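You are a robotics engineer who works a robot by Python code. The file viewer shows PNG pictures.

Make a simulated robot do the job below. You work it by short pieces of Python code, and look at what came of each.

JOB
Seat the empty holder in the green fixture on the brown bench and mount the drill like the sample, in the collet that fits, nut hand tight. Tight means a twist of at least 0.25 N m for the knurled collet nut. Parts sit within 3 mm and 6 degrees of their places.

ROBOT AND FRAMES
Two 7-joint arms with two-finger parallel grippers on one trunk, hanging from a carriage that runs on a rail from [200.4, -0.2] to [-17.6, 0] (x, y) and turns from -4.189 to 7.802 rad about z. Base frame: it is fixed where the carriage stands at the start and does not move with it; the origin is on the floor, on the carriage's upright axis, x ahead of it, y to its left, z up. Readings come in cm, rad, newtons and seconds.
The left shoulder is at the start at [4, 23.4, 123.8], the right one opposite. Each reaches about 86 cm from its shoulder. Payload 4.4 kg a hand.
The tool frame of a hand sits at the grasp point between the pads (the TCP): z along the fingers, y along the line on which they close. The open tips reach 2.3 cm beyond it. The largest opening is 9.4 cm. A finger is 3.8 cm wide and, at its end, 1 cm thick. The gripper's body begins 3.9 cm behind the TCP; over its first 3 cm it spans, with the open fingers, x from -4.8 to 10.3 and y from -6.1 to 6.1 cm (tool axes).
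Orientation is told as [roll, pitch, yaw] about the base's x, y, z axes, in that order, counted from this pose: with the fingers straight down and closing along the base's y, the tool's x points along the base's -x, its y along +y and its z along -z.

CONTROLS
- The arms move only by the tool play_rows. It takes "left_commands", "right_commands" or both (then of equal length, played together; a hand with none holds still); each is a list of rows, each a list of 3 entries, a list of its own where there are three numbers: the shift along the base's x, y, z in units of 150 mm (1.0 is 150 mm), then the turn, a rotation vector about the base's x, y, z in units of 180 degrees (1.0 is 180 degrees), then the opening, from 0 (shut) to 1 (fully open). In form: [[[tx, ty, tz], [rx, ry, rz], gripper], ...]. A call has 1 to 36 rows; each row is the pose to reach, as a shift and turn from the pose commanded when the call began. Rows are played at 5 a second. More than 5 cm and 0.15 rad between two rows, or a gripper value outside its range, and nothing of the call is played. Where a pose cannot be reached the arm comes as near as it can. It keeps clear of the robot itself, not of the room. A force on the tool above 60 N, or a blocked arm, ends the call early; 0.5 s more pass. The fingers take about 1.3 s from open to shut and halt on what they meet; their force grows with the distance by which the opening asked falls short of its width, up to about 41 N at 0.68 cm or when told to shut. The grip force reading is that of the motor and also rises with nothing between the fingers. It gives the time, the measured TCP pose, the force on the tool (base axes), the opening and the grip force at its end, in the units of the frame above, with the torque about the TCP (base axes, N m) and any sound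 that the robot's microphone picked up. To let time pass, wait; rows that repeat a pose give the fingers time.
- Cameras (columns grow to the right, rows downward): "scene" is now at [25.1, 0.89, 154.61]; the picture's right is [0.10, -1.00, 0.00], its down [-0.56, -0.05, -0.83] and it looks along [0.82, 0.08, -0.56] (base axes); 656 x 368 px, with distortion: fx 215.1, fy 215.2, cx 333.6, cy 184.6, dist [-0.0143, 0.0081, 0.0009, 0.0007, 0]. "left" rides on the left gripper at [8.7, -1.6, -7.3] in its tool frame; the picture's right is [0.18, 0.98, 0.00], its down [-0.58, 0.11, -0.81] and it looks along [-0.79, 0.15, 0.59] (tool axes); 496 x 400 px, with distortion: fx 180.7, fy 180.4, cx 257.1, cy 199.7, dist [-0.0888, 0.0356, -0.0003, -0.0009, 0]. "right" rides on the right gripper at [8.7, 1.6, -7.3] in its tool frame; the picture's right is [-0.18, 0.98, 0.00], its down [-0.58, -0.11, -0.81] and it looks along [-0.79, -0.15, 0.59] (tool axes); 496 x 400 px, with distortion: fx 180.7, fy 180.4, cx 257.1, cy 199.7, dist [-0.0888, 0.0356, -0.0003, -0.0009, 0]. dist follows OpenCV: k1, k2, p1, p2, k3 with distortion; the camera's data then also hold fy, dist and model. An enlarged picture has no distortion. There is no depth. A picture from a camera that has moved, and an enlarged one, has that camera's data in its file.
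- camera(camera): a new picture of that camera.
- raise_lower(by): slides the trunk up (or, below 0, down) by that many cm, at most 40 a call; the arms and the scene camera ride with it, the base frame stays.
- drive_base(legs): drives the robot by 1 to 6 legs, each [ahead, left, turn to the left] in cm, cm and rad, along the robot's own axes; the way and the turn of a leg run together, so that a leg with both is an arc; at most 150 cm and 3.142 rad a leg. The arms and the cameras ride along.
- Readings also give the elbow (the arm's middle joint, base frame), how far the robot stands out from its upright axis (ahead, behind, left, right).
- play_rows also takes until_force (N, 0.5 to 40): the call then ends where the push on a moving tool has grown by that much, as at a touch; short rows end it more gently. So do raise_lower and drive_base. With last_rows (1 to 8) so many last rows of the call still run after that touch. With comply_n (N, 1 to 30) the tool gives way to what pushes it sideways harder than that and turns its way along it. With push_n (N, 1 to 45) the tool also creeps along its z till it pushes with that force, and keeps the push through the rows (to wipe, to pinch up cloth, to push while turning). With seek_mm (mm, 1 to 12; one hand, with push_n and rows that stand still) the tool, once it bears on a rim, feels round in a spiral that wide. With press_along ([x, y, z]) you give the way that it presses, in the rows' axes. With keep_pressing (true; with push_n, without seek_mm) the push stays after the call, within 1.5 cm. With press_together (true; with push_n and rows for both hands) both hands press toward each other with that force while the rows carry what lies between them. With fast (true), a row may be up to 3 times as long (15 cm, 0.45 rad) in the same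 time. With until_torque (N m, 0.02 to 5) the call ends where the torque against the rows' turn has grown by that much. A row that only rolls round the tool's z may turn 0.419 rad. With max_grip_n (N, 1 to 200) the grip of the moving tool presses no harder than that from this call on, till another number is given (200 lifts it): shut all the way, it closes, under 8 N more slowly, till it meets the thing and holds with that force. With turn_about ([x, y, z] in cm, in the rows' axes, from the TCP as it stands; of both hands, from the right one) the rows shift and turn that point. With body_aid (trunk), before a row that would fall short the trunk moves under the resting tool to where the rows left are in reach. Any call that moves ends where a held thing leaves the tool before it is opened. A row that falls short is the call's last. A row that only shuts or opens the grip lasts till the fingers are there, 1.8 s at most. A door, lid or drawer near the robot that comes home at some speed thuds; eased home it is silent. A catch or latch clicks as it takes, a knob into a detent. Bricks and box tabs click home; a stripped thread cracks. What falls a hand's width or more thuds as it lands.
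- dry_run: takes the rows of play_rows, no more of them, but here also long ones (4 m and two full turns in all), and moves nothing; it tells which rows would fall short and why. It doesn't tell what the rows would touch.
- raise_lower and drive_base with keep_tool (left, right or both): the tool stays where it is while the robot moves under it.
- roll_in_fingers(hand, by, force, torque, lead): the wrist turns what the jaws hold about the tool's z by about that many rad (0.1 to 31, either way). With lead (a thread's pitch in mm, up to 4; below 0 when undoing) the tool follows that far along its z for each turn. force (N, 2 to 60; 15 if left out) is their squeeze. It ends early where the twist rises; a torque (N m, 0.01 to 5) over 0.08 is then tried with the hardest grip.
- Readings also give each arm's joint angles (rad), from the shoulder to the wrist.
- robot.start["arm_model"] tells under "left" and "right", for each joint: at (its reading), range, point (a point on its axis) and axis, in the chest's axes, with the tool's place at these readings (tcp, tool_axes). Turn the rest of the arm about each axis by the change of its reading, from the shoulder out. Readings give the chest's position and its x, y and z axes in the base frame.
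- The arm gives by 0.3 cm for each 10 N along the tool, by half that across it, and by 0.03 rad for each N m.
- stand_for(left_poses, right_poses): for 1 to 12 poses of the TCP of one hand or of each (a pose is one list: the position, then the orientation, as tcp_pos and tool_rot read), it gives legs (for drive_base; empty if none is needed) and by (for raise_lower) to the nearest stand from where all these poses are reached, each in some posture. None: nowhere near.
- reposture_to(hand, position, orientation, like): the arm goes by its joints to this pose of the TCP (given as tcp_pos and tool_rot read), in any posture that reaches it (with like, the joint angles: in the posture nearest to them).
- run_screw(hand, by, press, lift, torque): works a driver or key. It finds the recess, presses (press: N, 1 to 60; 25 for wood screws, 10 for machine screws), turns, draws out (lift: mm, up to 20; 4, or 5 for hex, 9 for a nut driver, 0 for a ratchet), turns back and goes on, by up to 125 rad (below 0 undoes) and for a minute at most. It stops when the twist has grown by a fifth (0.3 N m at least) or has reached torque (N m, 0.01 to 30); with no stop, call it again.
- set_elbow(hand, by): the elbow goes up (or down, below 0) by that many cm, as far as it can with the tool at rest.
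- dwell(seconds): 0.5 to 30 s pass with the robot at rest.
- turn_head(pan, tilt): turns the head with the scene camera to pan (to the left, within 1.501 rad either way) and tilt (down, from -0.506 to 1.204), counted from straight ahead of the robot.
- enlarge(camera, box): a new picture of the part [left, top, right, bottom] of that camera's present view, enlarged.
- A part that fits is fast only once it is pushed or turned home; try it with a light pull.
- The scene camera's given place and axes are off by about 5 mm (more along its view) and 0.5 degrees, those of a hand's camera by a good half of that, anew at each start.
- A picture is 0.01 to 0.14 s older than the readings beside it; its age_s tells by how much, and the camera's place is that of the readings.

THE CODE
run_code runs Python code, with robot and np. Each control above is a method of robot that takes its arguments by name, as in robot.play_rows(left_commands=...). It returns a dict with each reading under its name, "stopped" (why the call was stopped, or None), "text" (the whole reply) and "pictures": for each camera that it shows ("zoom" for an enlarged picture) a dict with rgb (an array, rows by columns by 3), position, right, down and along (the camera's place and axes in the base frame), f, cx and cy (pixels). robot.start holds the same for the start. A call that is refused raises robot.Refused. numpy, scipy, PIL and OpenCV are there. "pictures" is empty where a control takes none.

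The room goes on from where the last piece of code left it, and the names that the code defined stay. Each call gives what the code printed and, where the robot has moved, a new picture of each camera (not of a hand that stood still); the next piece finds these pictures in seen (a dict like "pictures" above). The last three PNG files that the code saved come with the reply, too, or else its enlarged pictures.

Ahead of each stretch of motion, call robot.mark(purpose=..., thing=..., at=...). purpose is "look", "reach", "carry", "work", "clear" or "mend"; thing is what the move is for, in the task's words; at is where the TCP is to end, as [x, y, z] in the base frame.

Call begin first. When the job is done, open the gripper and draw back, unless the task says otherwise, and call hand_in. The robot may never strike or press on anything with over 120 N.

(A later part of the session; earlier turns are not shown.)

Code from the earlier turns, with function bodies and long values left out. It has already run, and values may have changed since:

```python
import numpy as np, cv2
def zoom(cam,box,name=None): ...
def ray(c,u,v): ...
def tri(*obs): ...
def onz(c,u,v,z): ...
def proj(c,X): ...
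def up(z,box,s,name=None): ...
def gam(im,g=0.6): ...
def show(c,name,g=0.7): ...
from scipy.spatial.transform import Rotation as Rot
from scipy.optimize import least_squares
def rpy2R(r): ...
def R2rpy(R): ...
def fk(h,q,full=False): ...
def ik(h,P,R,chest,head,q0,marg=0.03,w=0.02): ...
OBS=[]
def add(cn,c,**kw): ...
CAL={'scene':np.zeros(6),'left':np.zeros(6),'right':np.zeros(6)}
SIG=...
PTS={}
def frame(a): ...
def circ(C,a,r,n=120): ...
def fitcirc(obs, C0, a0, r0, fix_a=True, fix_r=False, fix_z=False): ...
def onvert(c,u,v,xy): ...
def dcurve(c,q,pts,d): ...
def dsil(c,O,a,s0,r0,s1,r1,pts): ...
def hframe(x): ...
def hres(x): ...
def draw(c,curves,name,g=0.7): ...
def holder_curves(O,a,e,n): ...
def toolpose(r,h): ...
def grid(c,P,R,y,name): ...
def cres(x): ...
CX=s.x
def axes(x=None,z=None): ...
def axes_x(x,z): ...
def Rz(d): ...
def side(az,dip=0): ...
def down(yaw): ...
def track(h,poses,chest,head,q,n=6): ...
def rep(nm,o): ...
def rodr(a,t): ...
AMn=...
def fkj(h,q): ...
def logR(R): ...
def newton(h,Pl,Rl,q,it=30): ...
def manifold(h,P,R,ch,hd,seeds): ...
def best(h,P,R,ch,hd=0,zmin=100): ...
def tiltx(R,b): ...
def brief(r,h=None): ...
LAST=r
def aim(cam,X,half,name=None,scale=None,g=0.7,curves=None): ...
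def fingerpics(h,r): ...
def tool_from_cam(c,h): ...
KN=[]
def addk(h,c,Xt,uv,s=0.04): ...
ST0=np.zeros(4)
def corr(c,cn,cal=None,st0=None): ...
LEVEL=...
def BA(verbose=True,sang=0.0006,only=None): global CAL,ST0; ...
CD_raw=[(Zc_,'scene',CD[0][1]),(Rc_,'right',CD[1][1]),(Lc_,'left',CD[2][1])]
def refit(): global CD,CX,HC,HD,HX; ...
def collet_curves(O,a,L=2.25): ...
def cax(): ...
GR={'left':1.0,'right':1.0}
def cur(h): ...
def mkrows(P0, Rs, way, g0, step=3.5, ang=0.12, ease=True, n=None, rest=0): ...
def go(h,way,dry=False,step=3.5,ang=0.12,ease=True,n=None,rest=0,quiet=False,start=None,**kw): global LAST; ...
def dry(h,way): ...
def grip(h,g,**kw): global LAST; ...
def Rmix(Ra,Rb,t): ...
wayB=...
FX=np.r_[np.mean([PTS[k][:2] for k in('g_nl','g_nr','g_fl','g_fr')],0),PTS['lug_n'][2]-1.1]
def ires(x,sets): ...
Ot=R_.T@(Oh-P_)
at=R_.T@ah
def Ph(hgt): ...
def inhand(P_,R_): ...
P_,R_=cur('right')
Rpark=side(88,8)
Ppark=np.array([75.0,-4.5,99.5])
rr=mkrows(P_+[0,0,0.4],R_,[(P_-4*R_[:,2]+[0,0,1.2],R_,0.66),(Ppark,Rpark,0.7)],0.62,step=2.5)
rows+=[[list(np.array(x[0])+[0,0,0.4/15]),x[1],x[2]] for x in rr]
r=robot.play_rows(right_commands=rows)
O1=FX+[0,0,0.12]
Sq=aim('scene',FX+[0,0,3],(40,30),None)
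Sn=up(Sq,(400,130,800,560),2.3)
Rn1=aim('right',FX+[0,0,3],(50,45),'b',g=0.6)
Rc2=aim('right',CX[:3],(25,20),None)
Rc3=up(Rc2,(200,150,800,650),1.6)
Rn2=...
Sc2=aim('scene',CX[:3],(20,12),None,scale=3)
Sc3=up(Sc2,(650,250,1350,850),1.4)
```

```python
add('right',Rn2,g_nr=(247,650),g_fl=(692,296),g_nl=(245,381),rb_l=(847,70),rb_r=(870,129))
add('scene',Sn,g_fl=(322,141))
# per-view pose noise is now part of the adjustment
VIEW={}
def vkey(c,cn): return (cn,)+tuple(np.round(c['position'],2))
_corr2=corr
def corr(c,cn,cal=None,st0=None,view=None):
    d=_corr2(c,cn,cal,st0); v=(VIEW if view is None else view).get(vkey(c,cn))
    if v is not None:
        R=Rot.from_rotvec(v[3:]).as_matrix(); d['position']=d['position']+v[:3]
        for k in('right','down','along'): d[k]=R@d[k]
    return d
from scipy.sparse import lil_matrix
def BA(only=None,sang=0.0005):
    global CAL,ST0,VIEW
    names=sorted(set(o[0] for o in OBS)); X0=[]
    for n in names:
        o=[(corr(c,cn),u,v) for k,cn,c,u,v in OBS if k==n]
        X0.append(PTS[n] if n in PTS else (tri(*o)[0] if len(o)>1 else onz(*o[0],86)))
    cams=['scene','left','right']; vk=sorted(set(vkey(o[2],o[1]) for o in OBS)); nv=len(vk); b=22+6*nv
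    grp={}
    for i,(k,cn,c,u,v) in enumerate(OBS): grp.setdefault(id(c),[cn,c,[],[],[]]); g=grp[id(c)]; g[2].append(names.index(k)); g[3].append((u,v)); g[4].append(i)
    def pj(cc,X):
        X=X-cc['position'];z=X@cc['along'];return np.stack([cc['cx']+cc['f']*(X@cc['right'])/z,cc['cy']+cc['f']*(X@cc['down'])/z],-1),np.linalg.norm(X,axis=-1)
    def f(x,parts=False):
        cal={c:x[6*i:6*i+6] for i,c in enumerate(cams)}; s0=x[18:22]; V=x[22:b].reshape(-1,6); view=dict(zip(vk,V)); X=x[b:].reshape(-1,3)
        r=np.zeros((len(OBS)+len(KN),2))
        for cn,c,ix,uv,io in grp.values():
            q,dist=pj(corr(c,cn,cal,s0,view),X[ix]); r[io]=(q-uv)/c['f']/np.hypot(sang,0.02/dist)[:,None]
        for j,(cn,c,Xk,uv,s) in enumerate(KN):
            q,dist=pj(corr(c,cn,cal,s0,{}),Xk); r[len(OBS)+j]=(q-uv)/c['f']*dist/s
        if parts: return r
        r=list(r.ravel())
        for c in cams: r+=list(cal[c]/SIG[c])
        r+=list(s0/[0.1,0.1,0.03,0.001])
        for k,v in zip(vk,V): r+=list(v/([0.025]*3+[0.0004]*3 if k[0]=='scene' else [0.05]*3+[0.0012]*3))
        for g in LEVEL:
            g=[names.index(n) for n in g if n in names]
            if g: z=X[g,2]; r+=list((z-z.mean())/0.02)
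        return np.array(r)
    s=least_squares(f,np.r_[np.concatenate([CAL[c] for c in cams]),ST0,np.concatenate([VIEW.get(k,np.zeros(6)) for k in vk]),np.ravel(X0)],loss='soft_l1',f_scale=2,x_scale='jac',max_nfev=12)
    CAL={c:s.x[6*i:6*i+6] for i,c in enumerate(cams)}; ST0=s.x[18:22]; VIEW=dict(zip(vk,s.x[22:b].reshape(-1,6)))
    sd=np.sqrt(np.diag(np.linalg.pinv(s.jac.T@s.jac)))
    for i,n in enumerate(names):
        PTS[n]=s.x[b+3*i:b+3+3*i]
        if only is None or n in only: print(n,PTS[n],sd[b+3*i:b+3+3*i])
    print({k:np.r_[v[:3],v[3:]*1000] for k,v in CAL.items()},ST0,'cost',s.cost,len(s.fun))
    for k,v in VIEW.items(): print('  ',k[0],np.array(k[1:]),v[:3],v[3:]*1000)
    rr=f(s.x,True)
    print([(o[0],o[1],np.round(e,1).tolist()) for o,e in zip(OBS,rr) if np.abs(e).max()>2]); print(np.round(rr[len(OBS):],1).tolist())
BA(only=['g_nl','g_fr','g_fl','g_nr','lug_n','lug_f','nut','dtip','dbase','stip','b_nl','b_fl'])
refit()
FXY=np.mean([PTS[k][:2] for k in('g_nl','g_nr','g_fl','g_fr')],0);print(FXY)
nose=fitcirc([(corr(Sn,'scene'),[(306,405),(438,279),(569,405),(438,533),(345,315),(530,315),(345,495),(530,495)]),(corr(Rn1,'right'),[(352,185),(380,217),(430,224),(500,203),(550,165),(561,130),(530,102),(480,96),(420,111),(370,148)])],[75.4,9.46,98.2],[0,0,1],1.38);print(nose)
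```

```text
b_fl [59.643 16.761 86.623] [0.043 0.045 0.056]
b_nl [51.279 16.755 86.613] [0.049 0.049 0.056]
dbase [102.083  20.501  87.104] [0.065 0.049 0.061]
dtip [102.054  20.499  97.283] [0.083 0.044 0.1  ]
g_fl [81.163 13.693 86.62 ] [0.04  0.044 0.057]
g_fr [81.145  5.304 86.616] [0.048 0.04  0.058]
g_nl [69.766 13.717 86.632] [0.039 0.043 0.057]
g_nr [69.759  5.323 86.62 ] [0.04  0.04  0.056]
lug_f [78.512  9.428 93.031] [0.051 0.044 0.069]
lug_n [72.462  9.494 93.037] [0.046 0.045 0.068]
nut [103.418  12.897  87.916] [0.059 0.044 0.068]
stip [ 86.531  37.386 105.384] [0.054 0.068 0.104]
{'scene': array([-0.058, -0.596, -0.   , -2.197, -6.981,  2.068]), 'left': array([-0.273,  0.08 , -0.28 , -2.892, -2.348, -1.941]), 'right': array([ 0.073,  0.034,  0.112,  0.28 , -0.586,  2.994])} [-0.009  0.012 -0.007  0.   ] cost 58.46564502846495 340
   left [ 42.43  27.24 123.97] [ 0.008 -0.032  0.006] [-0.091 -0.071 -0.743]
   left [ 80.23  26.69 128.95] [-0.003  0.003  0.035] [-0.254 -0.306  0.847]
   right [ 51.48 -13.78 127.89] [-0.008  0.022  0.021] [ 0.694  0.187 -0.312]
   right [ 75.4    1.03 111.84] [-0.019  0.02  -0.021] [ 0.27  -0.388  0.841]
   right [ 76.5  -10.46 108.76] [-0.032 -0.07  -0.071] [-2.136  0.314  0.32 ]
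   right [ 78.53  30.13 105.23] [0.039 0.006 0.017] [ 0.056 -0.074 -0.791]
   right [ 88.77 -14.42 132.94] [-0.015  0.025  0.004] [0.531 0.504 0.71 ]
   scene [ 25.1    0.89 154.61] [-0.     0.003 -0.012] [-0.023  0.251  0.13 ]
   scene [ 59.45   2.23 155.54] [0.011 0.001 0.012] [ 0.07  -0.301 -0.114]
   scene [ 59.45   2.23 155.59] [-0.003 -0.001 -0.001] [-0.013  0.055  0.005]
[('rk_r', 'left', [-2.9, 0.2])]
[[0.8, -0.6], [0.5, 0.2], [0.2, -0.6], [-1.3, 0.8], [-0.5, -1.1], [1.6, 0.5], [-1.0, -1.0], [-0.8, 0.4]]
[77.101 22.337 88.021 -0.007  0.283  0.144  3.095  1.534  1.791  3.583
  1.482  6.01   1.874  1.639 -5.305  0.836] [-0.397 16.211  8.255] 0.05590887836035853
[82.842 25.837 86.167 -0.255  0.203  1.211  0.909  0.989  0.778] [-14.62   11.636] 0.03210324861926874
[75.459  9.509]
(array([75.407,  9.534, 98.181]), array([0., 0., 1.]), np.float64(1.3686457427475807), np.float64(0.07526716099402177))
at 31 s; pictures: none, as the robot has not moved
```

```python
CH=np.array([37.47,-0.1,128.75]);HDG=-0.0101
def sim(h,q,poses,W=None,bias=None):
    Rc=rodr([0,0,1],HDG);out=[];q=np.array(q,float);rg=AMn[h]['rg'];W=np.ones(7) if W is None else np.array(W,float)
    for P,R in poses:
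        Pl=Rc.T@(P-CH);Rl=Rc.T@R
        for _ in range(12):
            p,r,J,ps=fkj(h,q);e=np.r_[Pl-p,30*logR(Rl@r.T)];w=W.copy()
            for k in range(3):
                dq=w*(J.T@np.linalg.solve((J*w)@J.T+0.5*np.eye(6),e))
                bad=((q+dq<rg[:,0])|(q+dq>rg[:,1]))&(w>0)
                if not bad.any():break
                w[bad]=0
            q=np.clip(q+dq,rg[:,0],rg[:,1])
        sh=Rc@ps[1]+CH;wr=Rc@ps[5]+CH;d=np.linalg.norm(wr-sh);u=(wr-sh)/d;l=(d*d+37.6**2-32.7**2)/(2*d);rad=np.sqrt(max(0,37.6**2-l*l))
        out.append((q.copy(),Rc@ps[3]+CH,sh[1]+l*u[1]+rad*np.sqrt(1-u[1]**2),np.linalg.norm(e),wr))
    return out
def rows2poses(P0,R0_,rows): return [(P0+15*np.array(x[0]),Rot.from_rotvec(np.pi*np.array(x[1])).as_matrix()@R0_) for x in rows]
q=[0.869,-0.279,-1.417,1.171,0.874,-1.321,2.934];p,r_=fk('right',q);Rc=rodr([0,0,1],HDG);p=Rc@p+CH;r_=Rc@r_;print(p)
print(sim('right',q,rows2poses(p,r_,mkrows(p,r_,wayB,0)))[-1])
ac=cax();Rcp=axes_x(ac,[0,0,-1]);Ct=np.array([-2.05,0,1.33]);Pcp=CX[:3]-Rcp@Ct;print(Pcp)
NOSE=np.array([75.42,9.52,98.18])
PL,RL=cur('left');ql=LAST['left_joint angles']
wayC=[(np.array([89.5,25.5,114.]),down(-70),0.75),(np.array([89,24.5,105.]),down(-150),0.5),(Pcp+[1.0,-0.3,6.5],Rmix(down(-194.6),Rcp,0.3),0.38)]
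rowsC=mkrows(PL,RL,wayC,1.0);print(len(rowsC))
ps=rows2poses(PL,RL,rowsC)
ps+=rows2poses(*ps[-1],mkrows(*ps[-1],[(Pcp,Rcp,0.38)],0.38,step=2))
Rcs=side(-35)
wayD=[(Pcp+[0.3,-0.5,4],Rcp,0),(np.array([82.5,17,99.]),Rmix(Rcp,Rcs,0.35),0),(np.array([77,11,104.]),Rmix(Rcp,Rcs,0.75),0),(NOSE+[0,0,3.3]-Rcs@Ct,Rcs,0)]
n1=len(ps);ps+=rows2poses(*ps[-1],mkrows(*ps[-1],wayD,0))
for i,(x,pp) in enumerate(zip(sim('left',ql,ps),ps)):
    if i%2==1 or i in(n1-1,len(ps)-1): print(i,np.round(pp[0],1),np.round(x[0],2),'el',np.round(x[1],1),'worst',round(x[2],1),round(x[3],2),np.round(x[4]))
```

```text
[77.084 25.504 89.645]
(array([ 0.388,  0.372, -0.979,  1.99 ,  1.377, -0.419,  2.362]), array([ 56.308, -34.908,  96.241]), np.float64(11.47238780020919), np.float64(3.606496222069405e-14), array([ 72.453,  -7.315, 103.113]))
[84.526 25.398 87.883]
34
1 [ 89.   27.9 120.9] [ 1.32  0.85 -0.98  1.81  1.5  -2.    0.78] el [ 68.3  49.4 123.8] worst 51.2 0.0 [ 89.  28. 137.]
3 [ 89.1  27.5 120.1] [ 1.31  0.84 -0.99  1.81  1.49 -1.99  0.66] el [ 68.4  49.2 123.5] worst 51.1 0.0 [ 89.  27. 136.]
5 [ 89.2  27.1 119.1] [ 1.3   0.84 -1.    1.82  1.47 -1.97  0.51] el [ 68.4  49.1 123.1] worst 50.9 0.0 [ 89.  27. 135.]
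7 [ 89.3  26.7 118. ] [ 1.28  0.83 -1.01  1.82  1.46 -1.95  0.34] el [ 68.4  49.  122.7] worst 50.7 0.0 [ 89.  27. 134.]
9 [ 89.4  26.2 116.7] [ 1.27  0.83 -1.03  1.82  1.44 -1.92  0.14] el [ 68.5  48.9 122.2] worst 50.5 0.0 [ 89.  26. 133.]
11 [ 89.5  25.8 115.2] [ 1.25  0.83 -1.05  1.83  1.43 -1.89 -0.1 ] el [ 68.4  48.8 121.7] worst 50.3 0.0 [ 89.  26. 131.]
13 [ 89.5  25.4 113.6] [ 1.23  0.83 -1.08  1.83  1.41 -1.86 -0.36] el [ 68.3  48.7 121.1] worst 50.1 0.0 [ 89.  25. 130.]
15 [ 89.5  25.1 112. ] [ 1.22  0.83 -1.1   1.83  1.39 -1.82 -0.63] el [ 68.1  48.7 120.6] worst 50.0 0.0 [ 89.  25. 128.]
17 [ 89.4  24.9 110.4] [ 1.21  0.83 -1.13  1.83  1.37 -1.79 -0.91] el [ 68.   48.8 120.2] worst 49.8 0.0 [ 89.  25. 127.]
19 [ 89.3  24.7 108.7] [ 1.19  0.83 -1.16  1.83  1.36 -1.75 -1.18] el [ 67.8  48.8 119.8] worst 49.7 0.0 [ 89.  25. 125.]
21 [ 89.2  24.5 106.9] [ 1.17  0.83 -1.19  1.83  1.34 -1.71 -1.44] el [ 67.6  48.8 119.3] worst 49.6 0.0 [ 89.  25. 123.]
23 [ 89.   24.5 105. ] [ 1.16  0.84 -1.22  1.83  1.31 -1.67 -1.68] el [ 67.3  48.9 118.8] worst 49.6 0.0 [ 89.  24. 121.]
25 [ 88.5  24.6 102.8] [ 1.13  0.85 -1.25  1.84  1.27 -1.61 -1.88] el [ 66.8  49.2 118.1] worst 49.7 0.0 [ 88.  25. 119.]
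27 [ 87.8  24.7 100.5] [ 1.1   0.86 -1.29  1.85  1.24 -1.56 -2.05] el [ 66.1  49.6 117.4] worst 50.0 0.0 [ 87.  25. 117.]
29 [87.  24.8 98.3] [ 1.07  0.88 -1.32  1.87  1.2  -1.5  -2.18] el [ 65.4  49.9 116.8] worst 50.3 0.0 [ 86.  25. 114.]
31 [86.2 25.  96.3] [ 1.04  0.89 -1.34  1.87  1.17 -1.45 -2.3 ] el [ 64.8  50.2 116.3] worst 50.5 0.0 [ 85.  25. 112.]
33 [85.5 25.1 94.4] [ 1.02  0.9  -1.37  1.88  1.13 -1.4  -2.41] el [ 64.2  50.4 115.8] worst 50.6 0.0 [ 85.  25. 111.]
35 [85.  25.2 91.1] [ 0.95  0.91 -1.39  1.88  1.03 -1.29 -2.39] el [ 63.1  50.7 114.4] worst 50.9 0.0 [ 83.  26. 107.]
37 [84.5 25.4 87.9] [ 0.89  0.91 -1.41  1.86  0.91 -1.18 -2.36] el [ 61.9  50.8 113.1] worst 50.9 0.0 [ 81.  26. 104.]
39 [84.8 25.  91.5] [ 0.94  0.93 -1.38  1.92  0.96 -1.25 -2.35] el [ 62.4  51.2 114.5] worst 51.4 0.0 [ 82.  26. 107.]
41 [84.5 23.3 94.5] [ 0.93  0.96 -1.36  2.04  0.87 -1.2  -2.29] el [ 61.6  52.1 115.1] worst 52.3 0.0 [ 79.  25. 110.]
43 [83.3 19.  97.6] [ 0.9   0.95 -1.34  2.19  0.65 -1.14 -2.16] el [ 61.3  51.9 114.3] worst 52.2 0.0 [ 75.  23. 111.]
45 [ 81.4  15.1 100.7] [ 0.82  0.94 -1.31  2.33  0.34 -1.09 -2.03] el [ 60.5  51.5 112.6] worst 51.9 0.0 [ 71.  21. 112.]
47 [ 78.5  12.  103.4] [ 0.7   0.91 -1.3   2.43 -0.02 -1.05 -1.94] el [ 58.9  50.9 110. ] worst 51.4 0.0 [ 66.  19. 111.]
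49 [ 76.4  10.8 104. ] [ 0.56  0.91 -1.28  2.45 -0.38 -0.93 -1.86] el [ 56.1  50.9 107.8] worst 51.4 0.0 [ 63.  19. 108.]
51 [ 75.2  10.4 103.9] [ 0.43  0.91 -1.25  2.42 -0.67 -0.81 -1.75] el [ 53.5  50.9 106.2] worst 51.5 0.0 [ 62.  19. 106.]
53 [ 74.3  10.3 103.5] [ 0.34  0.9  -1.2   2.38 -0.92 -0.72 -1.62] el [ 51.5  50.8 105.1] worst 51.5 0.0 [ 61.  20. 104.]
at 31 s; pictures: none, as the robot has not moved
```

```python
wayC=[(np.array([90,24.5,114.]),down(-70),0.75),(np.array([89.3,23.8,105.]),down(-150),0.5),(Pcp+[1.0,-0.3,6.0],Rmix(down(-194.6),Rcp,0.3),0.38)]
go('left',wayC,dry=True,ang=0.125)
robot.mark(purpose='reach',thing='collet that fits',at=[float(v) for v in Pcp])
r=go('left',wayC,ang=0.125)
Lp=aim('left',CX[:3],(50,40),'a',curves=collet_curves(CX[:3],cax())+[circ(CX[:3]+1.12*cax(),cax(),0.5)]+[circ(PTS[k],[0,0,1],0.3) for k in('rb_l','rb_r')])
```

```text
33 rows: left hand would fall short: row 30, 31, 32, 33 (row 30: joint 6, 7 at its end (1 is at the shoulder); short by 0.3 cm and 0.611 rad; another posture of the arm reaches the last pose; with body_aid the robot looks for a place from which the rows are in reach)
stopped: None
  time_s 37.7
  left_tcp_pos [85.45, 25.01, 93.78]
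  left_tool_rot [0.0, 0.056, 2.886]
  left_wrist_force [-0.1, -0.3, 0.5]
  left_moment [0.04, 0.0, 0.01]
  left_width 3.58
  left_grasp_force 0.1
  left_joint angles [1.15, 0.897, -1.569, 1.862, 1.178, -1.299, -2.368]
  left_elbow [65.04, 50.44, 118.34]
  left joints allow a turn about the tool's z of [0.698, -5.934]
  trunk travel left (down, up) [-42.5, 34.5]
  robot x, y, heading [37.35, -0.18, -0.009]
  stands out [58.9, 9.4, 57.7, 45.9]
  chest position [37.48, -0.1, 129.13]
  chest axes [[0.9999, -0.0101, 0.0], [0.0101, 0.9999, 0.0], [0.0, 0.0, 1.0]]
  head pan, tilt [0.4, 1.1]
  cam-tcp [85.576 25.083 93.776] err [ 0.051 -0.015 -0.107] [0.098 0.281 0.065]
at 38 s; pictures: scene, left, a.png
```

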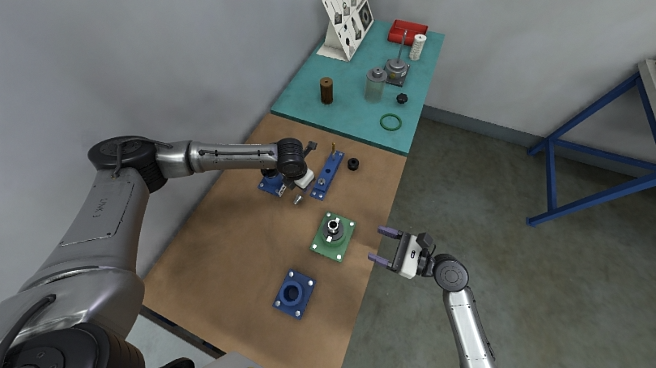

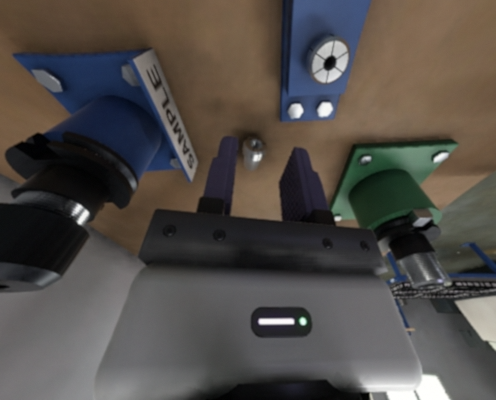

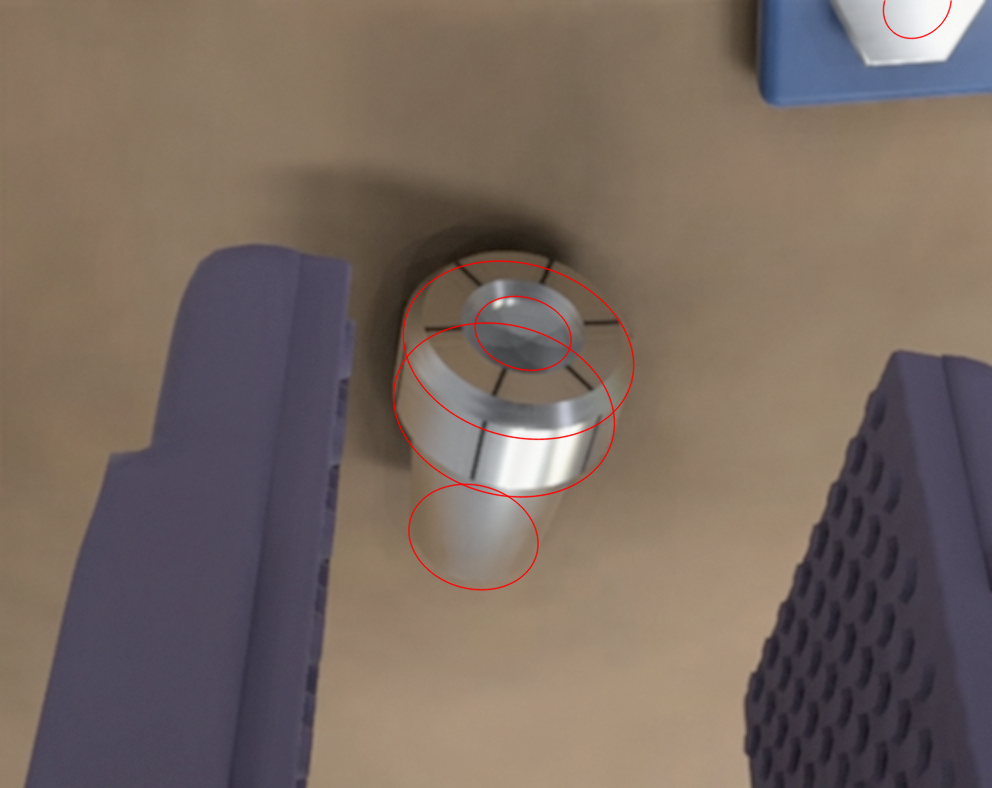

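```python
mk=lambda ks:[circ(PTS[k],[0,0,1],0.15) for k in ks]
Lq1=aim('left',[88.5,20.5,87],(50,48),'a',curves=mk(['rb_l','rb_r','col','rk_l','rk_r']))
Lq2=aim('left',[80,9,88],(70,56),'b',curves=mk(['g_fl','g_fr','g_nl']))
Lq3=aim('left',[88,35,87],(85,75),'c',curves=mk(['s2','s3','sg_n','sg_f']))
```

```text
at 38 s; pictures: a.png, b.png, c.png
```

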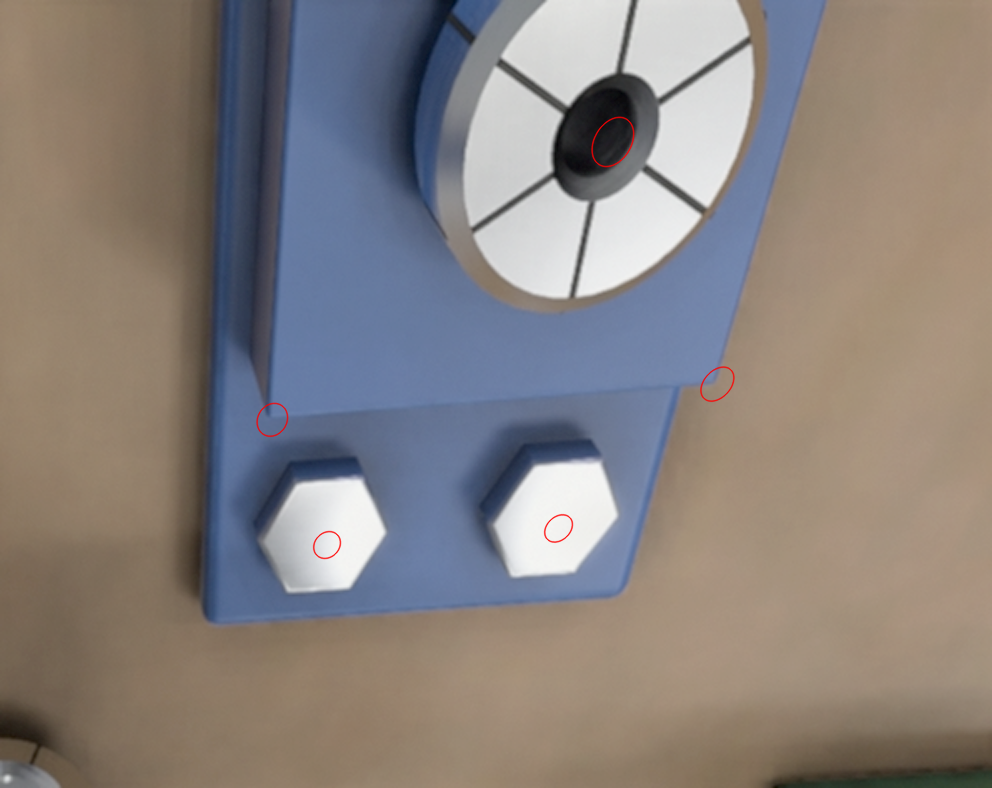

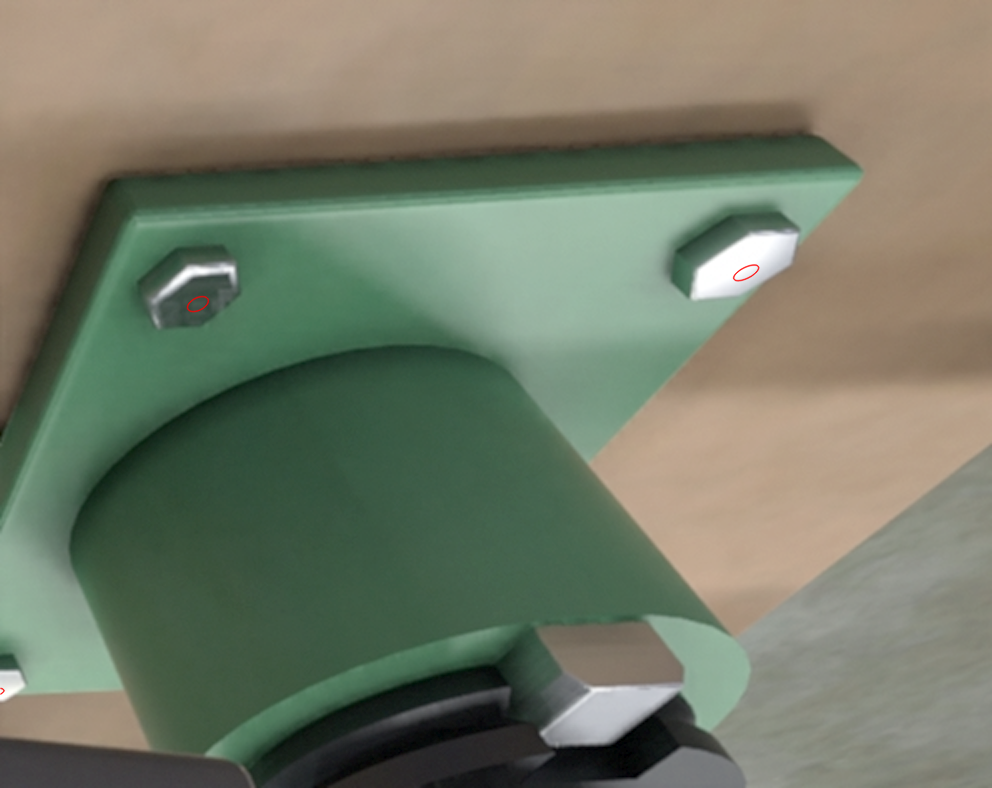

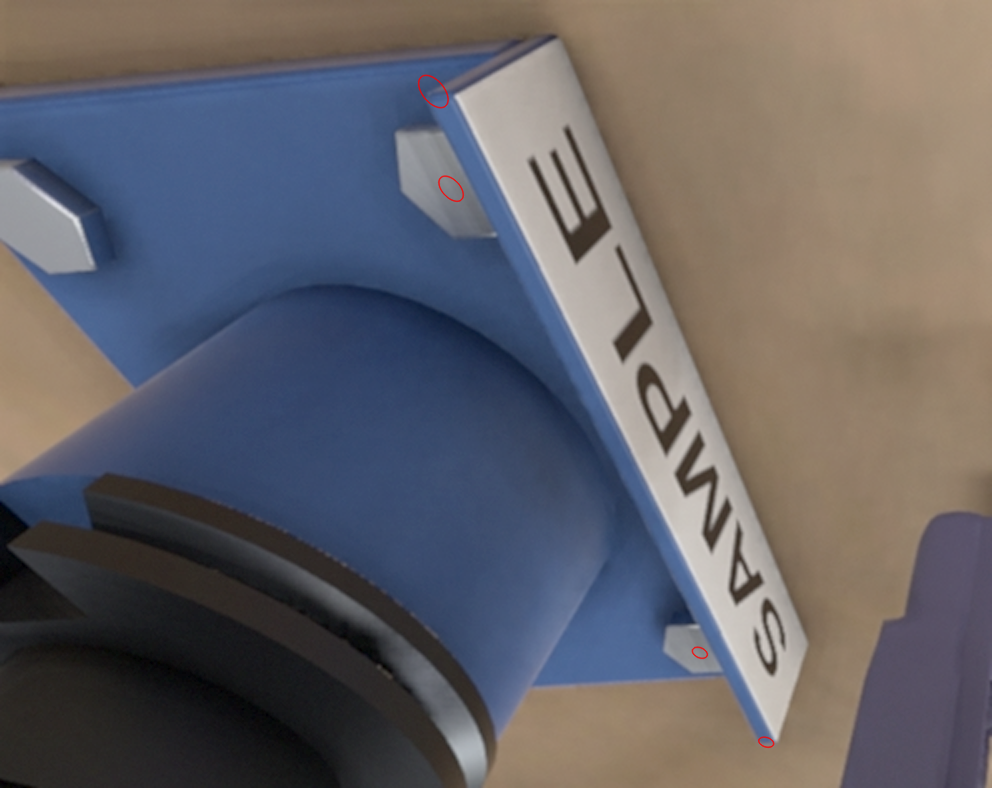

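```python
add('left',Lq1,rb_l=(324,534),rb_r=(554,518),col=(606,137),rk_l=(271,416),rk_r=(715,381))
add('left',Lq2,g_fl=(197,295),g_fr=(746,263))
add('left',Lq3,s3=(450,183))
OBS[:]=[o for o in OBS if not(o[0]=='rk_r' and o[1]=='left' and o[4]==67)]
BA(only=['g_nl','g_fr','g_fl','g_nr','nut','dtip','dbase'])
CD_raw.append((Lp,'left',dict(h0=[(397,405),(430,455),(473,480),(530,490),(585,472)],h1=[(408,345),(440,392),(486,420),(545,429),(600,415),(630,370)],tap=[(411,470),(412,530),(560,495),(538,555)],hs=[(400,350),(622,400)])))
refit()
ac=cax();Rcp=axes_x(ac,[0,0,-1]);Pcp=CX[:3]-Rcp@Ct
print(Pcp,'bench',CX[2]-CX[5]*np.cos(CX[4]),'tip corner',Pcp+Rcp@[-1.9,0,2.3])
_=draw(corr(Lp,'left'),collet_curves(CX[:3],cax()),'a')
```

```text
dbase [102.08   20.503  87.102] [0.055 0.044 0.053]
dtip [102.056  20.505  97.276] [0.079 0.04  0.098]
g_fl [81.193 13.691 86.577] [0.033 0.033 0.048]
g_fr [81.182  5.297 86.575] [0.038 0.036 0.048]
g_nl [69.777 13.72  86.589] [0.035 0.039 0.05 ]
g_nr [69.772  5.317 86.579] [0.036 0.037 0.049]
nut [103.432  12.899  87.89 ] [0.05  0.04  0.062]
{'scene': array([-0.054, -0.628, -0.023, -2.468, -6.951,  1.946]), 'left': array([-0.261,  0.077, -0.293, -3.593, -3.09 , -1.308]), 'right': array([ 0.069,  0.029,  0.122,  0.07 , -0.333,  2.945])} [-0.023 -0.006 -0.006  0.   ] cost 61.790329226748796 360
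   left [ 42.43  27.24 123.97] [ 0.012 -0.023 -0.006] [-0.163  0.341  0.001]
   left [ 80.23  26.69 128.95] [-0.009  0.01   0.017] [-0.016 -0.249  0.793]
   left [ 93.99  24.55 101.58] [-0.01  -0.006  0.054] [ 0.126  0.658 -0.712]
   right [ 51.48 -13.78 127.89] [-0.008  0.007  0.026] [ 0.388 -0.009 -0.145]
   right [ 75.4    1.03 111.84] [-0.017  0.027 -0.03 ] [ 0.278 -0.369  0.766]
   right [ 76.5  -10.46 108.76] [-0.02  -0.087 -0.079] [-2.306  0.124  0.354]
   right [ 78.53  30.13 105.23] [0.044 0.016 0.009] [ 0.304 -0.331 -1.12 ]
   right [ 88.77 -14.42 132.94] [-0.015  0.023  0.003] [0.448 0.49  0.576]
   scene [ 25.1    0.89 154.61] [-0.003  0.004 -0.009] [0.022 0.218 0.101]
   scene [ 59.45   2.23 155.54] [0.011 0.002 0.009] [ 0.06  -0.251 -0.057]
   scene [ 59.45   2.23 155.59] [-0.002 -0.002 -0.001] [-0.038  0.036 -0.006]
[('rk_l', 'left', [-2.1, 1.3]), ('rk_r', 'left', [-2.4, 0.0])]
[[0.7, -0.5], [0.6, 0.1], [0.0, -0.8], [-1.4, 0.6], [-0.6, -1.1], [1.5, 0.6], [-0.8, -1.0], [-0.8, 0.4]]
[77.109 22.347 87.991 -0.007  0.283  0.143  3.099  1.535  1.793  3.586
  1.485  6.017  1.875  1.64  -5.309  0.838] [-0.415 16.215  8.196] 0.05646509855127166
[82.846 25.837 86.147 -0.259  0.198  1.207  0.909  0.993  0.786] [-14.867  11.342] 0.031551809972882816
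[84.535 25.388 87.854] bench 84.96373266128819 tip corner [83.172 25.75  85.226]
at 38 s; pictures: a.png
```

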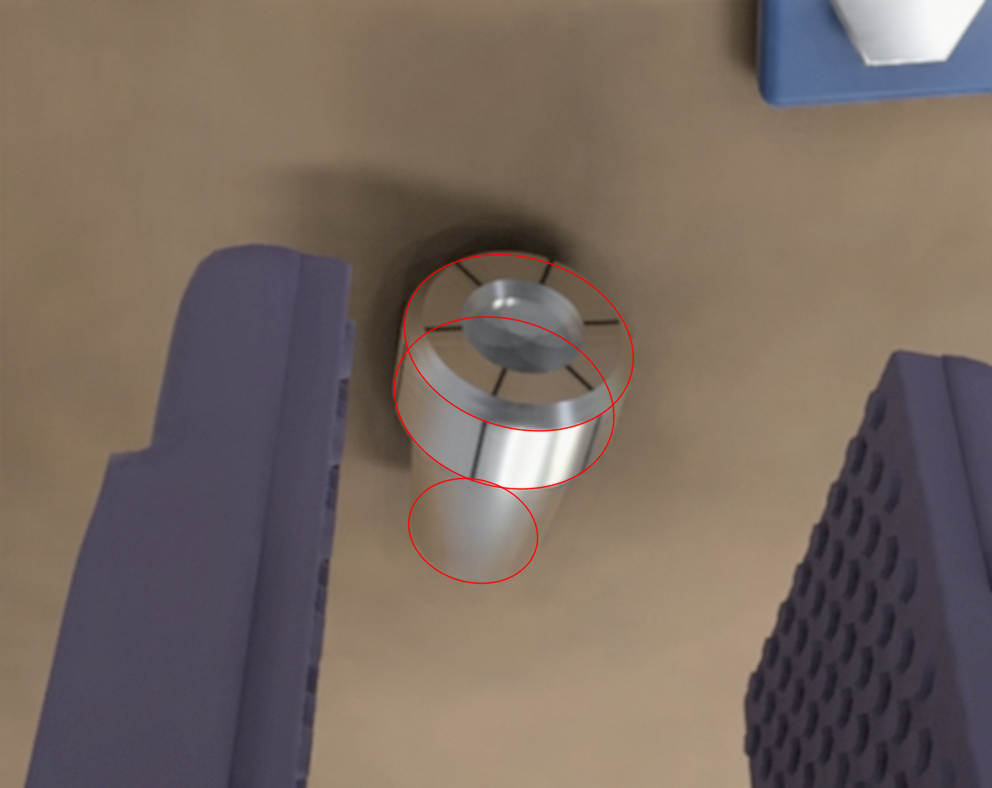

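```python
Ct=np.array([-2.03,0,1.40]);Pcp=CX[:3]-Rcp@Ct
r=go('left',[(Pcp+[0.1,0,2.2],Rmix(cur('left')[1],Rcp,0.85),0.38),(Pcp,Rcp,0.38)],step=1.0,ang=0.04,until_force=5)
P_,R_=cur('left'); print(R_.T@(CX[:3]-P_),R_.T@ac)
Lp2=aim('left',CX[:3]+0.5*ac,(50,40),'a',curves=collet_curves(CX[:3],cax()))
Rr=aim('right',CX[:3],(30,24),'b',curves=collet_curves(CX[:3],cax()))
```

```text
stopped: None
  time_s 40.6
  left_tcp_pos [84.45, 25.34, 87.93]
  left_tool_rot [-0.003, 0.197, 2.88]
  left_wrist_force [-0.2, 0.0, 0.0]
  left_moment [0.03, 0.0, 0.0]
  left_width 3.58
  left_grasp_force 0.0
  left_joint angles [1.023, 0.913, -1.599, 1.857, 0.944, -1.103, -2.302]
  left_elbow [63.56, 50.67, 115.66]
  left joints allow a turn about the tool's z of [1.047, -6.283]
  trunk travel left (down, up) [-42.5, 34.5]
  robot x, y, heading [37.35, -0.18, -0.009]
  stands out [56.5, 9.4, 58.2, 45.9]
  chest position [37.48, -0.11, 129.13]
  chest axes [[0.9999, -0.0101, 0.0], [0.0101, 0.9999, 0.0], [0.0, 0.0, 1.0]]
  head pan, tilt [0.4, 1.1]
  cam-tcp [84.477 25.444 87.984] err [-0.026  0.047  0.065] [ 0.131  0.009 -0.086]
[-2.005  0.045  1.472] [ 1.    -0.002 -0.001]
at 41 s; pictures: scene, left, a.png, b.png
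```

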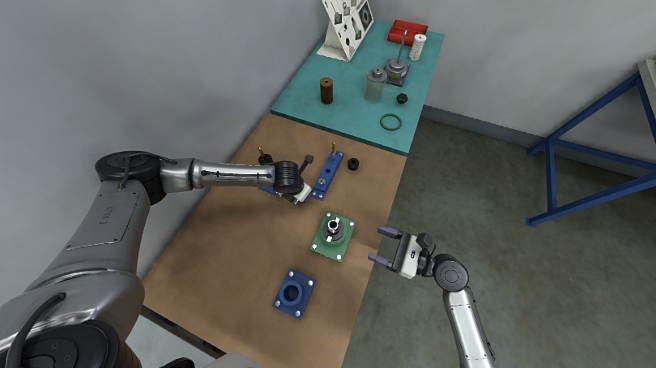

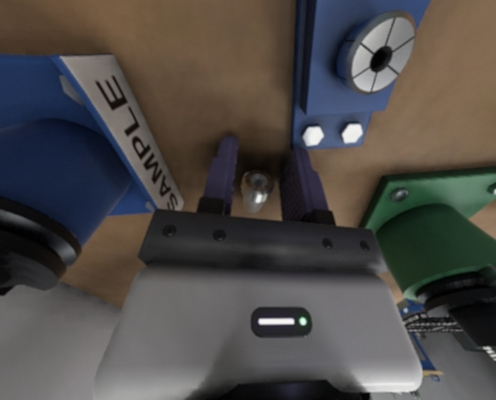

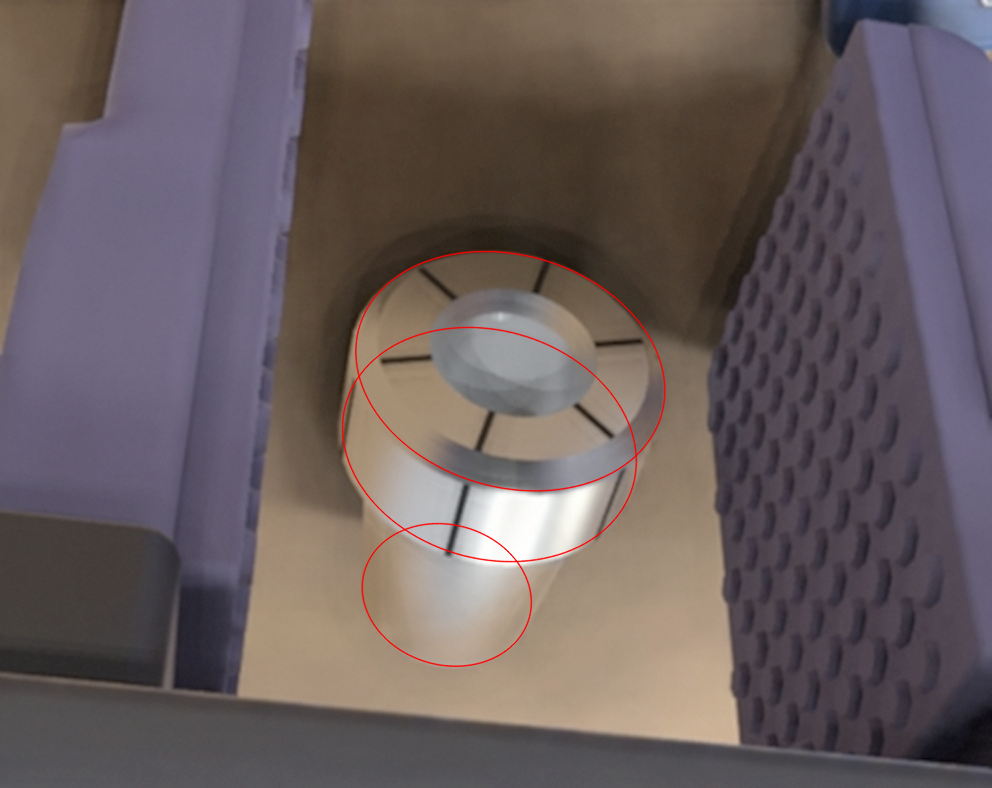

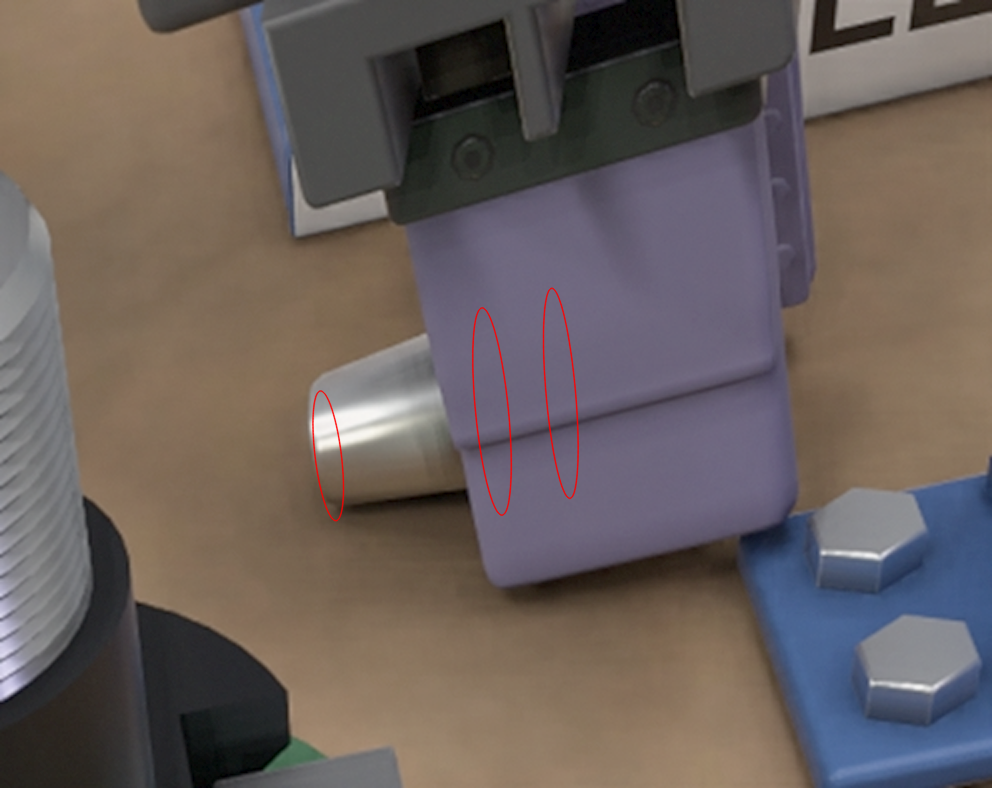

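```python
r=grip('left',0.0,max_grip_n=22)
P_,R_=cur('left'); Ct=R_.T@(CX[:3]-P_); Ct[1]=0; CH=np.array(r['chest position'])
Lp3=aim('left',CX[:3]+0.5*ac,(50,40),'a',curves=collet_curves(P_+R_@Ct,R_[:,0]))
Rcs=side(-20)
wayD=[(P_+[0.8,-0.8,3.5],R_,0),(np.array([85,17.5,96.]),Rmix(R_,Rcs,0.15),0),(np.array([82,11.5,102.5]),Rmix(R_,Rcs,0.5),0),(NOSE+[0,0,3.4]-Rcs@Ct,Rcs,0)]
rows=mkrows(P_,R_,wayD,0,step=3,ang=0.11);ps=rows2poses(P_,R_,rows)
for i,(x,pp) in enumerate(zip(sim('left',r['left_joint angles'],ps),ps)):
    print(i,np.round(pp[0],1),np.round(x[0],2),'el',np.round(x[1],1),'worst',round(x[2],1),round(x[3],2),'tip',np.round(pp[0]+pp[1]@(Ct-[2.3,0,0]),1),'body',np.round(pp[0]+pp[1]@[-4.8,0,-5],1))
print(robot.dry_run(left_commands=rows)['text'])
```

```text
None {'left_tcp_pos': [84.44, 25.34, 87.92], 'left_wrist_force': [0.3, -0.2, -0.1], 'left_mean force': [0.18, 0.2, 0.0], 'left_moment': [0.01, 0.02, 0.01], 'left_width': 2.33, 'left_grasp_force': 19.1}
0 [84.9 25.3 89.5] [ 1.05  0.92 -1.59  1.87  0.97 -1.13 -2.31] el [ 63.8  51.  116.5] worst 51.0 0.0 tip [81.1 26.3 87.2] body [79.4 26.7 93.5]
1 [85.2 24.9 91. ] [ 1.07  0.92 -1.58  1.89  0.99 -1.16 -2.31] el [ 64.1  50.9 117.1] worst 50.9 0.0 tip [81.4 25.9 88.7] body [79.7 26.3 94.9]
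2 [85.3 24.1 92.2] [ 1.08  0.92 -1.57  1.92  0.98 -1.17 -2.28] el [ 64.2  51.  117.4] worst 51.0 0.0 tip [81.5 25.1 89.8] body [79.7 25.6 96. ]
3 [85.2 22.4 93.4] [ 1.09  0.91 -1.56  1.97  0.92 -1.18 -2.22] el [ 64.6  50.6 117.3] worst 50.7 0.0 tip [81.6 23.4 90.8] body [79.5 24.  96.9]
4 [85.1 19.9 94.6] [ 1.09  0.87 -1.55  2.01  0.86 -1.2  -2.15] el [ 65.4  49.8 117. ] worst 49.8 0.0 tip [81.7 20.8 91.8] body [79.2 21.5 97.8]
5 [85.  17.5 96. ] [ 1.09  0.84 -1.54  2.06  0.78 -1.22 -2.07] el [ 66.2  48.9 116.6] worst 48.9 0.0 tip [81.7 18.4 93. ] body [78.9 19.2 98.7]
6 [84.6 15.6 97.8] [ 1.08  0.83 -1.53  2.13  0.66 -1.23 -1.99] el [ 66.4  48.6 116.3] worst 48.6 0.0 tip [81.7 16.4 94.4] body [78.3 17.5 99.8]
7 [83.9 13.8 99.8] [ 1.07  0.82 -1.52  2.21  0.52 -1.25 -1.91] el [ 66.5  48.2 115.9] worst 48.2 0.0 tip [81.4 14.5 96.1] body [ 77.4  15.8 101. ]
8 [ 83.   12.3 101.6] [ 1.05  0.81 -1.52  2.28  0.36 -1.28 -1.84] el [ 66.5  47.9 115.2] worst 47.9 0.0 tip [80.9 12.9 97.6] body [ 76.3  14.3 101.9]
9 [ 81.9  11.5 102.5] [ 1.01  0.8  -1.53  2.33  0.18 -1.3  -1.79] el [ 65.9  47.8 114.1] worst 47.8 0.0 tip [80.4 11.9 98.3] body [ 75.4  13.5 101.9]
10 [ 80.9  11.  102.9] [ 0.95  0.81 -1.54  2.37 -0.01 -1.3  -1.74] el [ 64.9  47.9 112.8] worst 47.9 0.0 tip [79.9 11.3 98.4] body [ 74.4  13.1 101.4]
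11 [ 79.7  10.7 103.1] [ 0.9   0.81 -1.56  2.39 -0.2  -1.3  -1.71] el [ 63.9  48.  111.6] worst 48.0 0.0 tip [79.2 10.8 98.6] body [ 73.5  12.7 100.9]
12 [ 78.6  10.4 103.3] [ 0.84  0.81 -1.58  2.41 -0.38 -1.29 -1.67] el [ 62.9  48.  110.4] worst 48.0 0.0 tip [78.5 10.4 98.8] body [ 72.6  12.4 100.5]
13 [ 77.5  10.2 103.4] [ 0.8   0.81 -1.6   2.41 -0.53 -1.29 -1.64] el [ 62.   48.1 109.4] worst 48.1 0.0 tip [77.8 10.1 98.9] body [ 71.8  12.2 100. ]
14 [ 76.5  10.1 103.5] [ 0.76  0.81 -1.62  2.41 -0.66 -1.29 -1.62] el [ 61.1  48.1 108.6] worst 48.1 0.0 tip [77.1  9.9 99. ] body [71.1 12.  99.7]
15 [ 75.6  10.1 103.6] [ 0.72  0.81 -1.63  2.41 -0.78 -1.29 -1.59] el [ 60.4  48.1 108. ] worst 48.1 0.0 tip [76.5  9.7 99.1] body [70.4 11.9 99.3]
16 [ 74.8  10.  103.6] [ 0.7   0.81 -1.65  2.4  -0.88 -1.29 -1.57] el [ 59.8  48.1 107.4] worst 48.1 0.0 tip [76.   9.6 99.2] body [69.9 11.8 99. ]
17 [ 74.   10.  103.6] [ 0.67  0.81 -1.66  2.39 -0.97 -1.29 -1.54] el [ 59.2  48.1 107. ] worst 48.2 0.0 tip [75.4  9.5 99.3] body [69.3 11.7 98.8]
every row is in reach
at 42 s; pictures: scene, left, a.png
```

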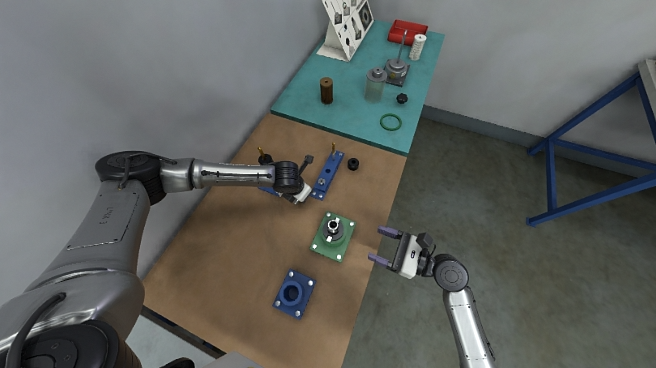

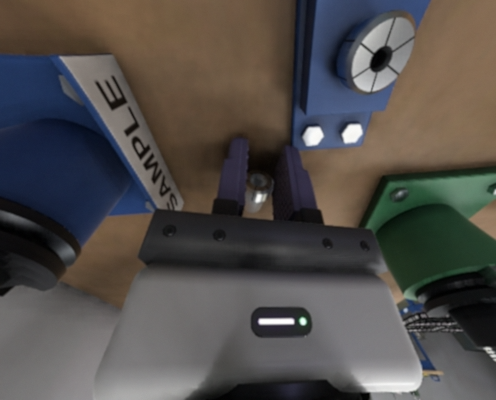

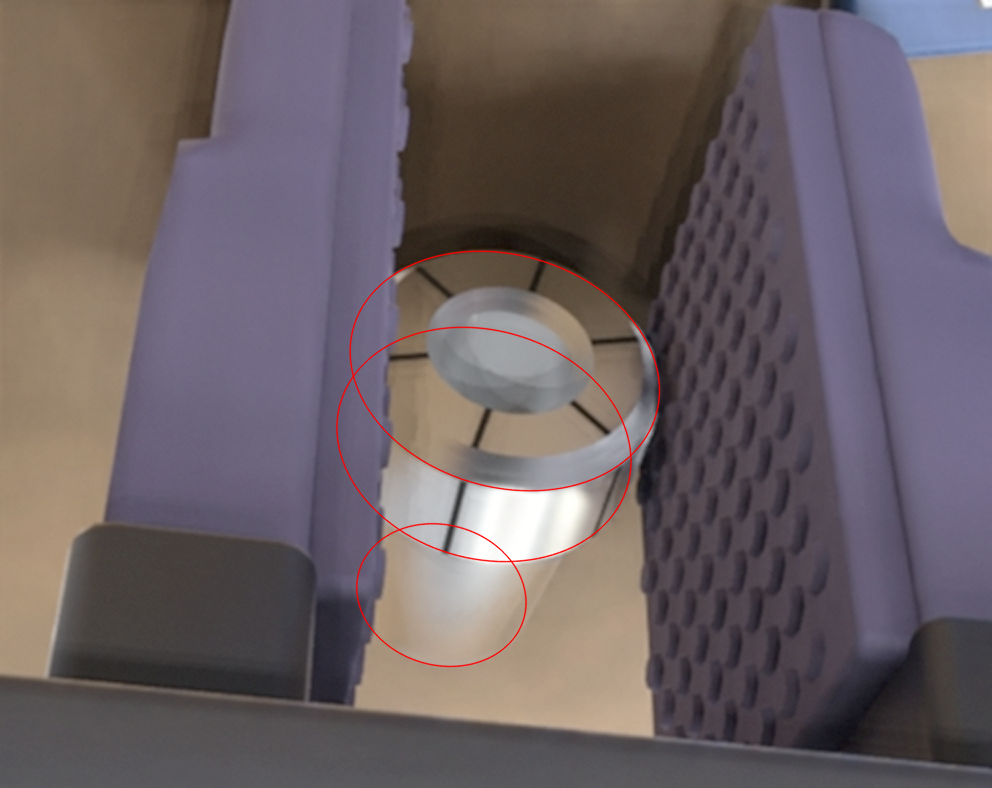

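```python
wayD=[(P_+[1.0,-0.9,4],R_,0),(np.array([85.5,18,98.5]),Rmix(R_,Rcs,0.15),0),(np.array([82,11.5,104.5]),Rmix(R_,Rcs,0.5),0),(NOSE+[0,0,3.5]-Rcs@Ct,Rcs,0)]
rows=mkrows(P_,R_,wayD,0,step=3,ang=0.11);ps=rows2poses(P_,R_,rows)
worst=max(x[2] for x in sim('left',r['left_joint angles'],ps)); t=robot.dry_run(left_commands=rows)['text']; print(worst,t)
assert worst<51.5 and t=='every row is in reach'
robot.mark(purpose='carry',thing='collet that fits',at=[float(v) for v in NOSE-Rcs@Ct])
r=go('left',wayD,step=3,ang=0.11,rest=1)
P_,R_=cur('left'); Cc=P_+R_@Ct; print(Cc-NOSE)
cv=collet_curves(Cc,R_[:,0])+[circ(NOSE,[0,0,1],1.37)]
Lp4=aim('left',Cc,(50,40),'a',curves=cv); Rr4=aim('right',NOSE+[0,0,1.5],(40,32),'b',curves=cv); Sp4=aim('scene',NOSE+[0,0,2],(30,20),None); Sp4=up(Sp4,(390,150,790,520),2.4); _=draw(corr(Sp4,'scene'),cv,'c')
```

```text
50.98546265508271 every row is in reach
stopped: None
  time_s 46.1
  left_tcp_pos [73.98, 9.9, 103.57]
  left_tool_rot [2.225, 1.565, -1.264]
  left_wrist_force [0.4, -0.2, -0.9]
  left_moment [-0.02, 0.01, -0.02]
  left_width 2.33
  left_grasp_force 19.2
  left_joint angles [0.689, 0.806, -1.676, 2.405, -0.969, -1.307, -1.545]
  left_elbow [59.56, 48.24, 106.57]
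  left joints allow a turn about the tool's z of [1.92, -6.283]
  trunk travel left (down, up) [-42.5, 34.5]
  robot x, y, heading [37.35, -0.18, -0.009]
  stands out [42.7, 9.4, 55.2, 45.9]
  chest position [37.44, -0.12, 128.63]
  chest axes [[0.9999, -0.0101, -0.0001], [0.0101, 0.9999, -0.0001], [0.0001, 0.0001, 1.0]]
  head pan, tilt [0.4, 1.1]
  cam-tcp [ 73.862   9.994 103.727] err [-0.183 -0.027  0.045] [-0.305 -0.137  0.003]
[-0.178 -0.038  3.551]
at 46 s; pictures: scene, left, a.png, b.png, c.png
```

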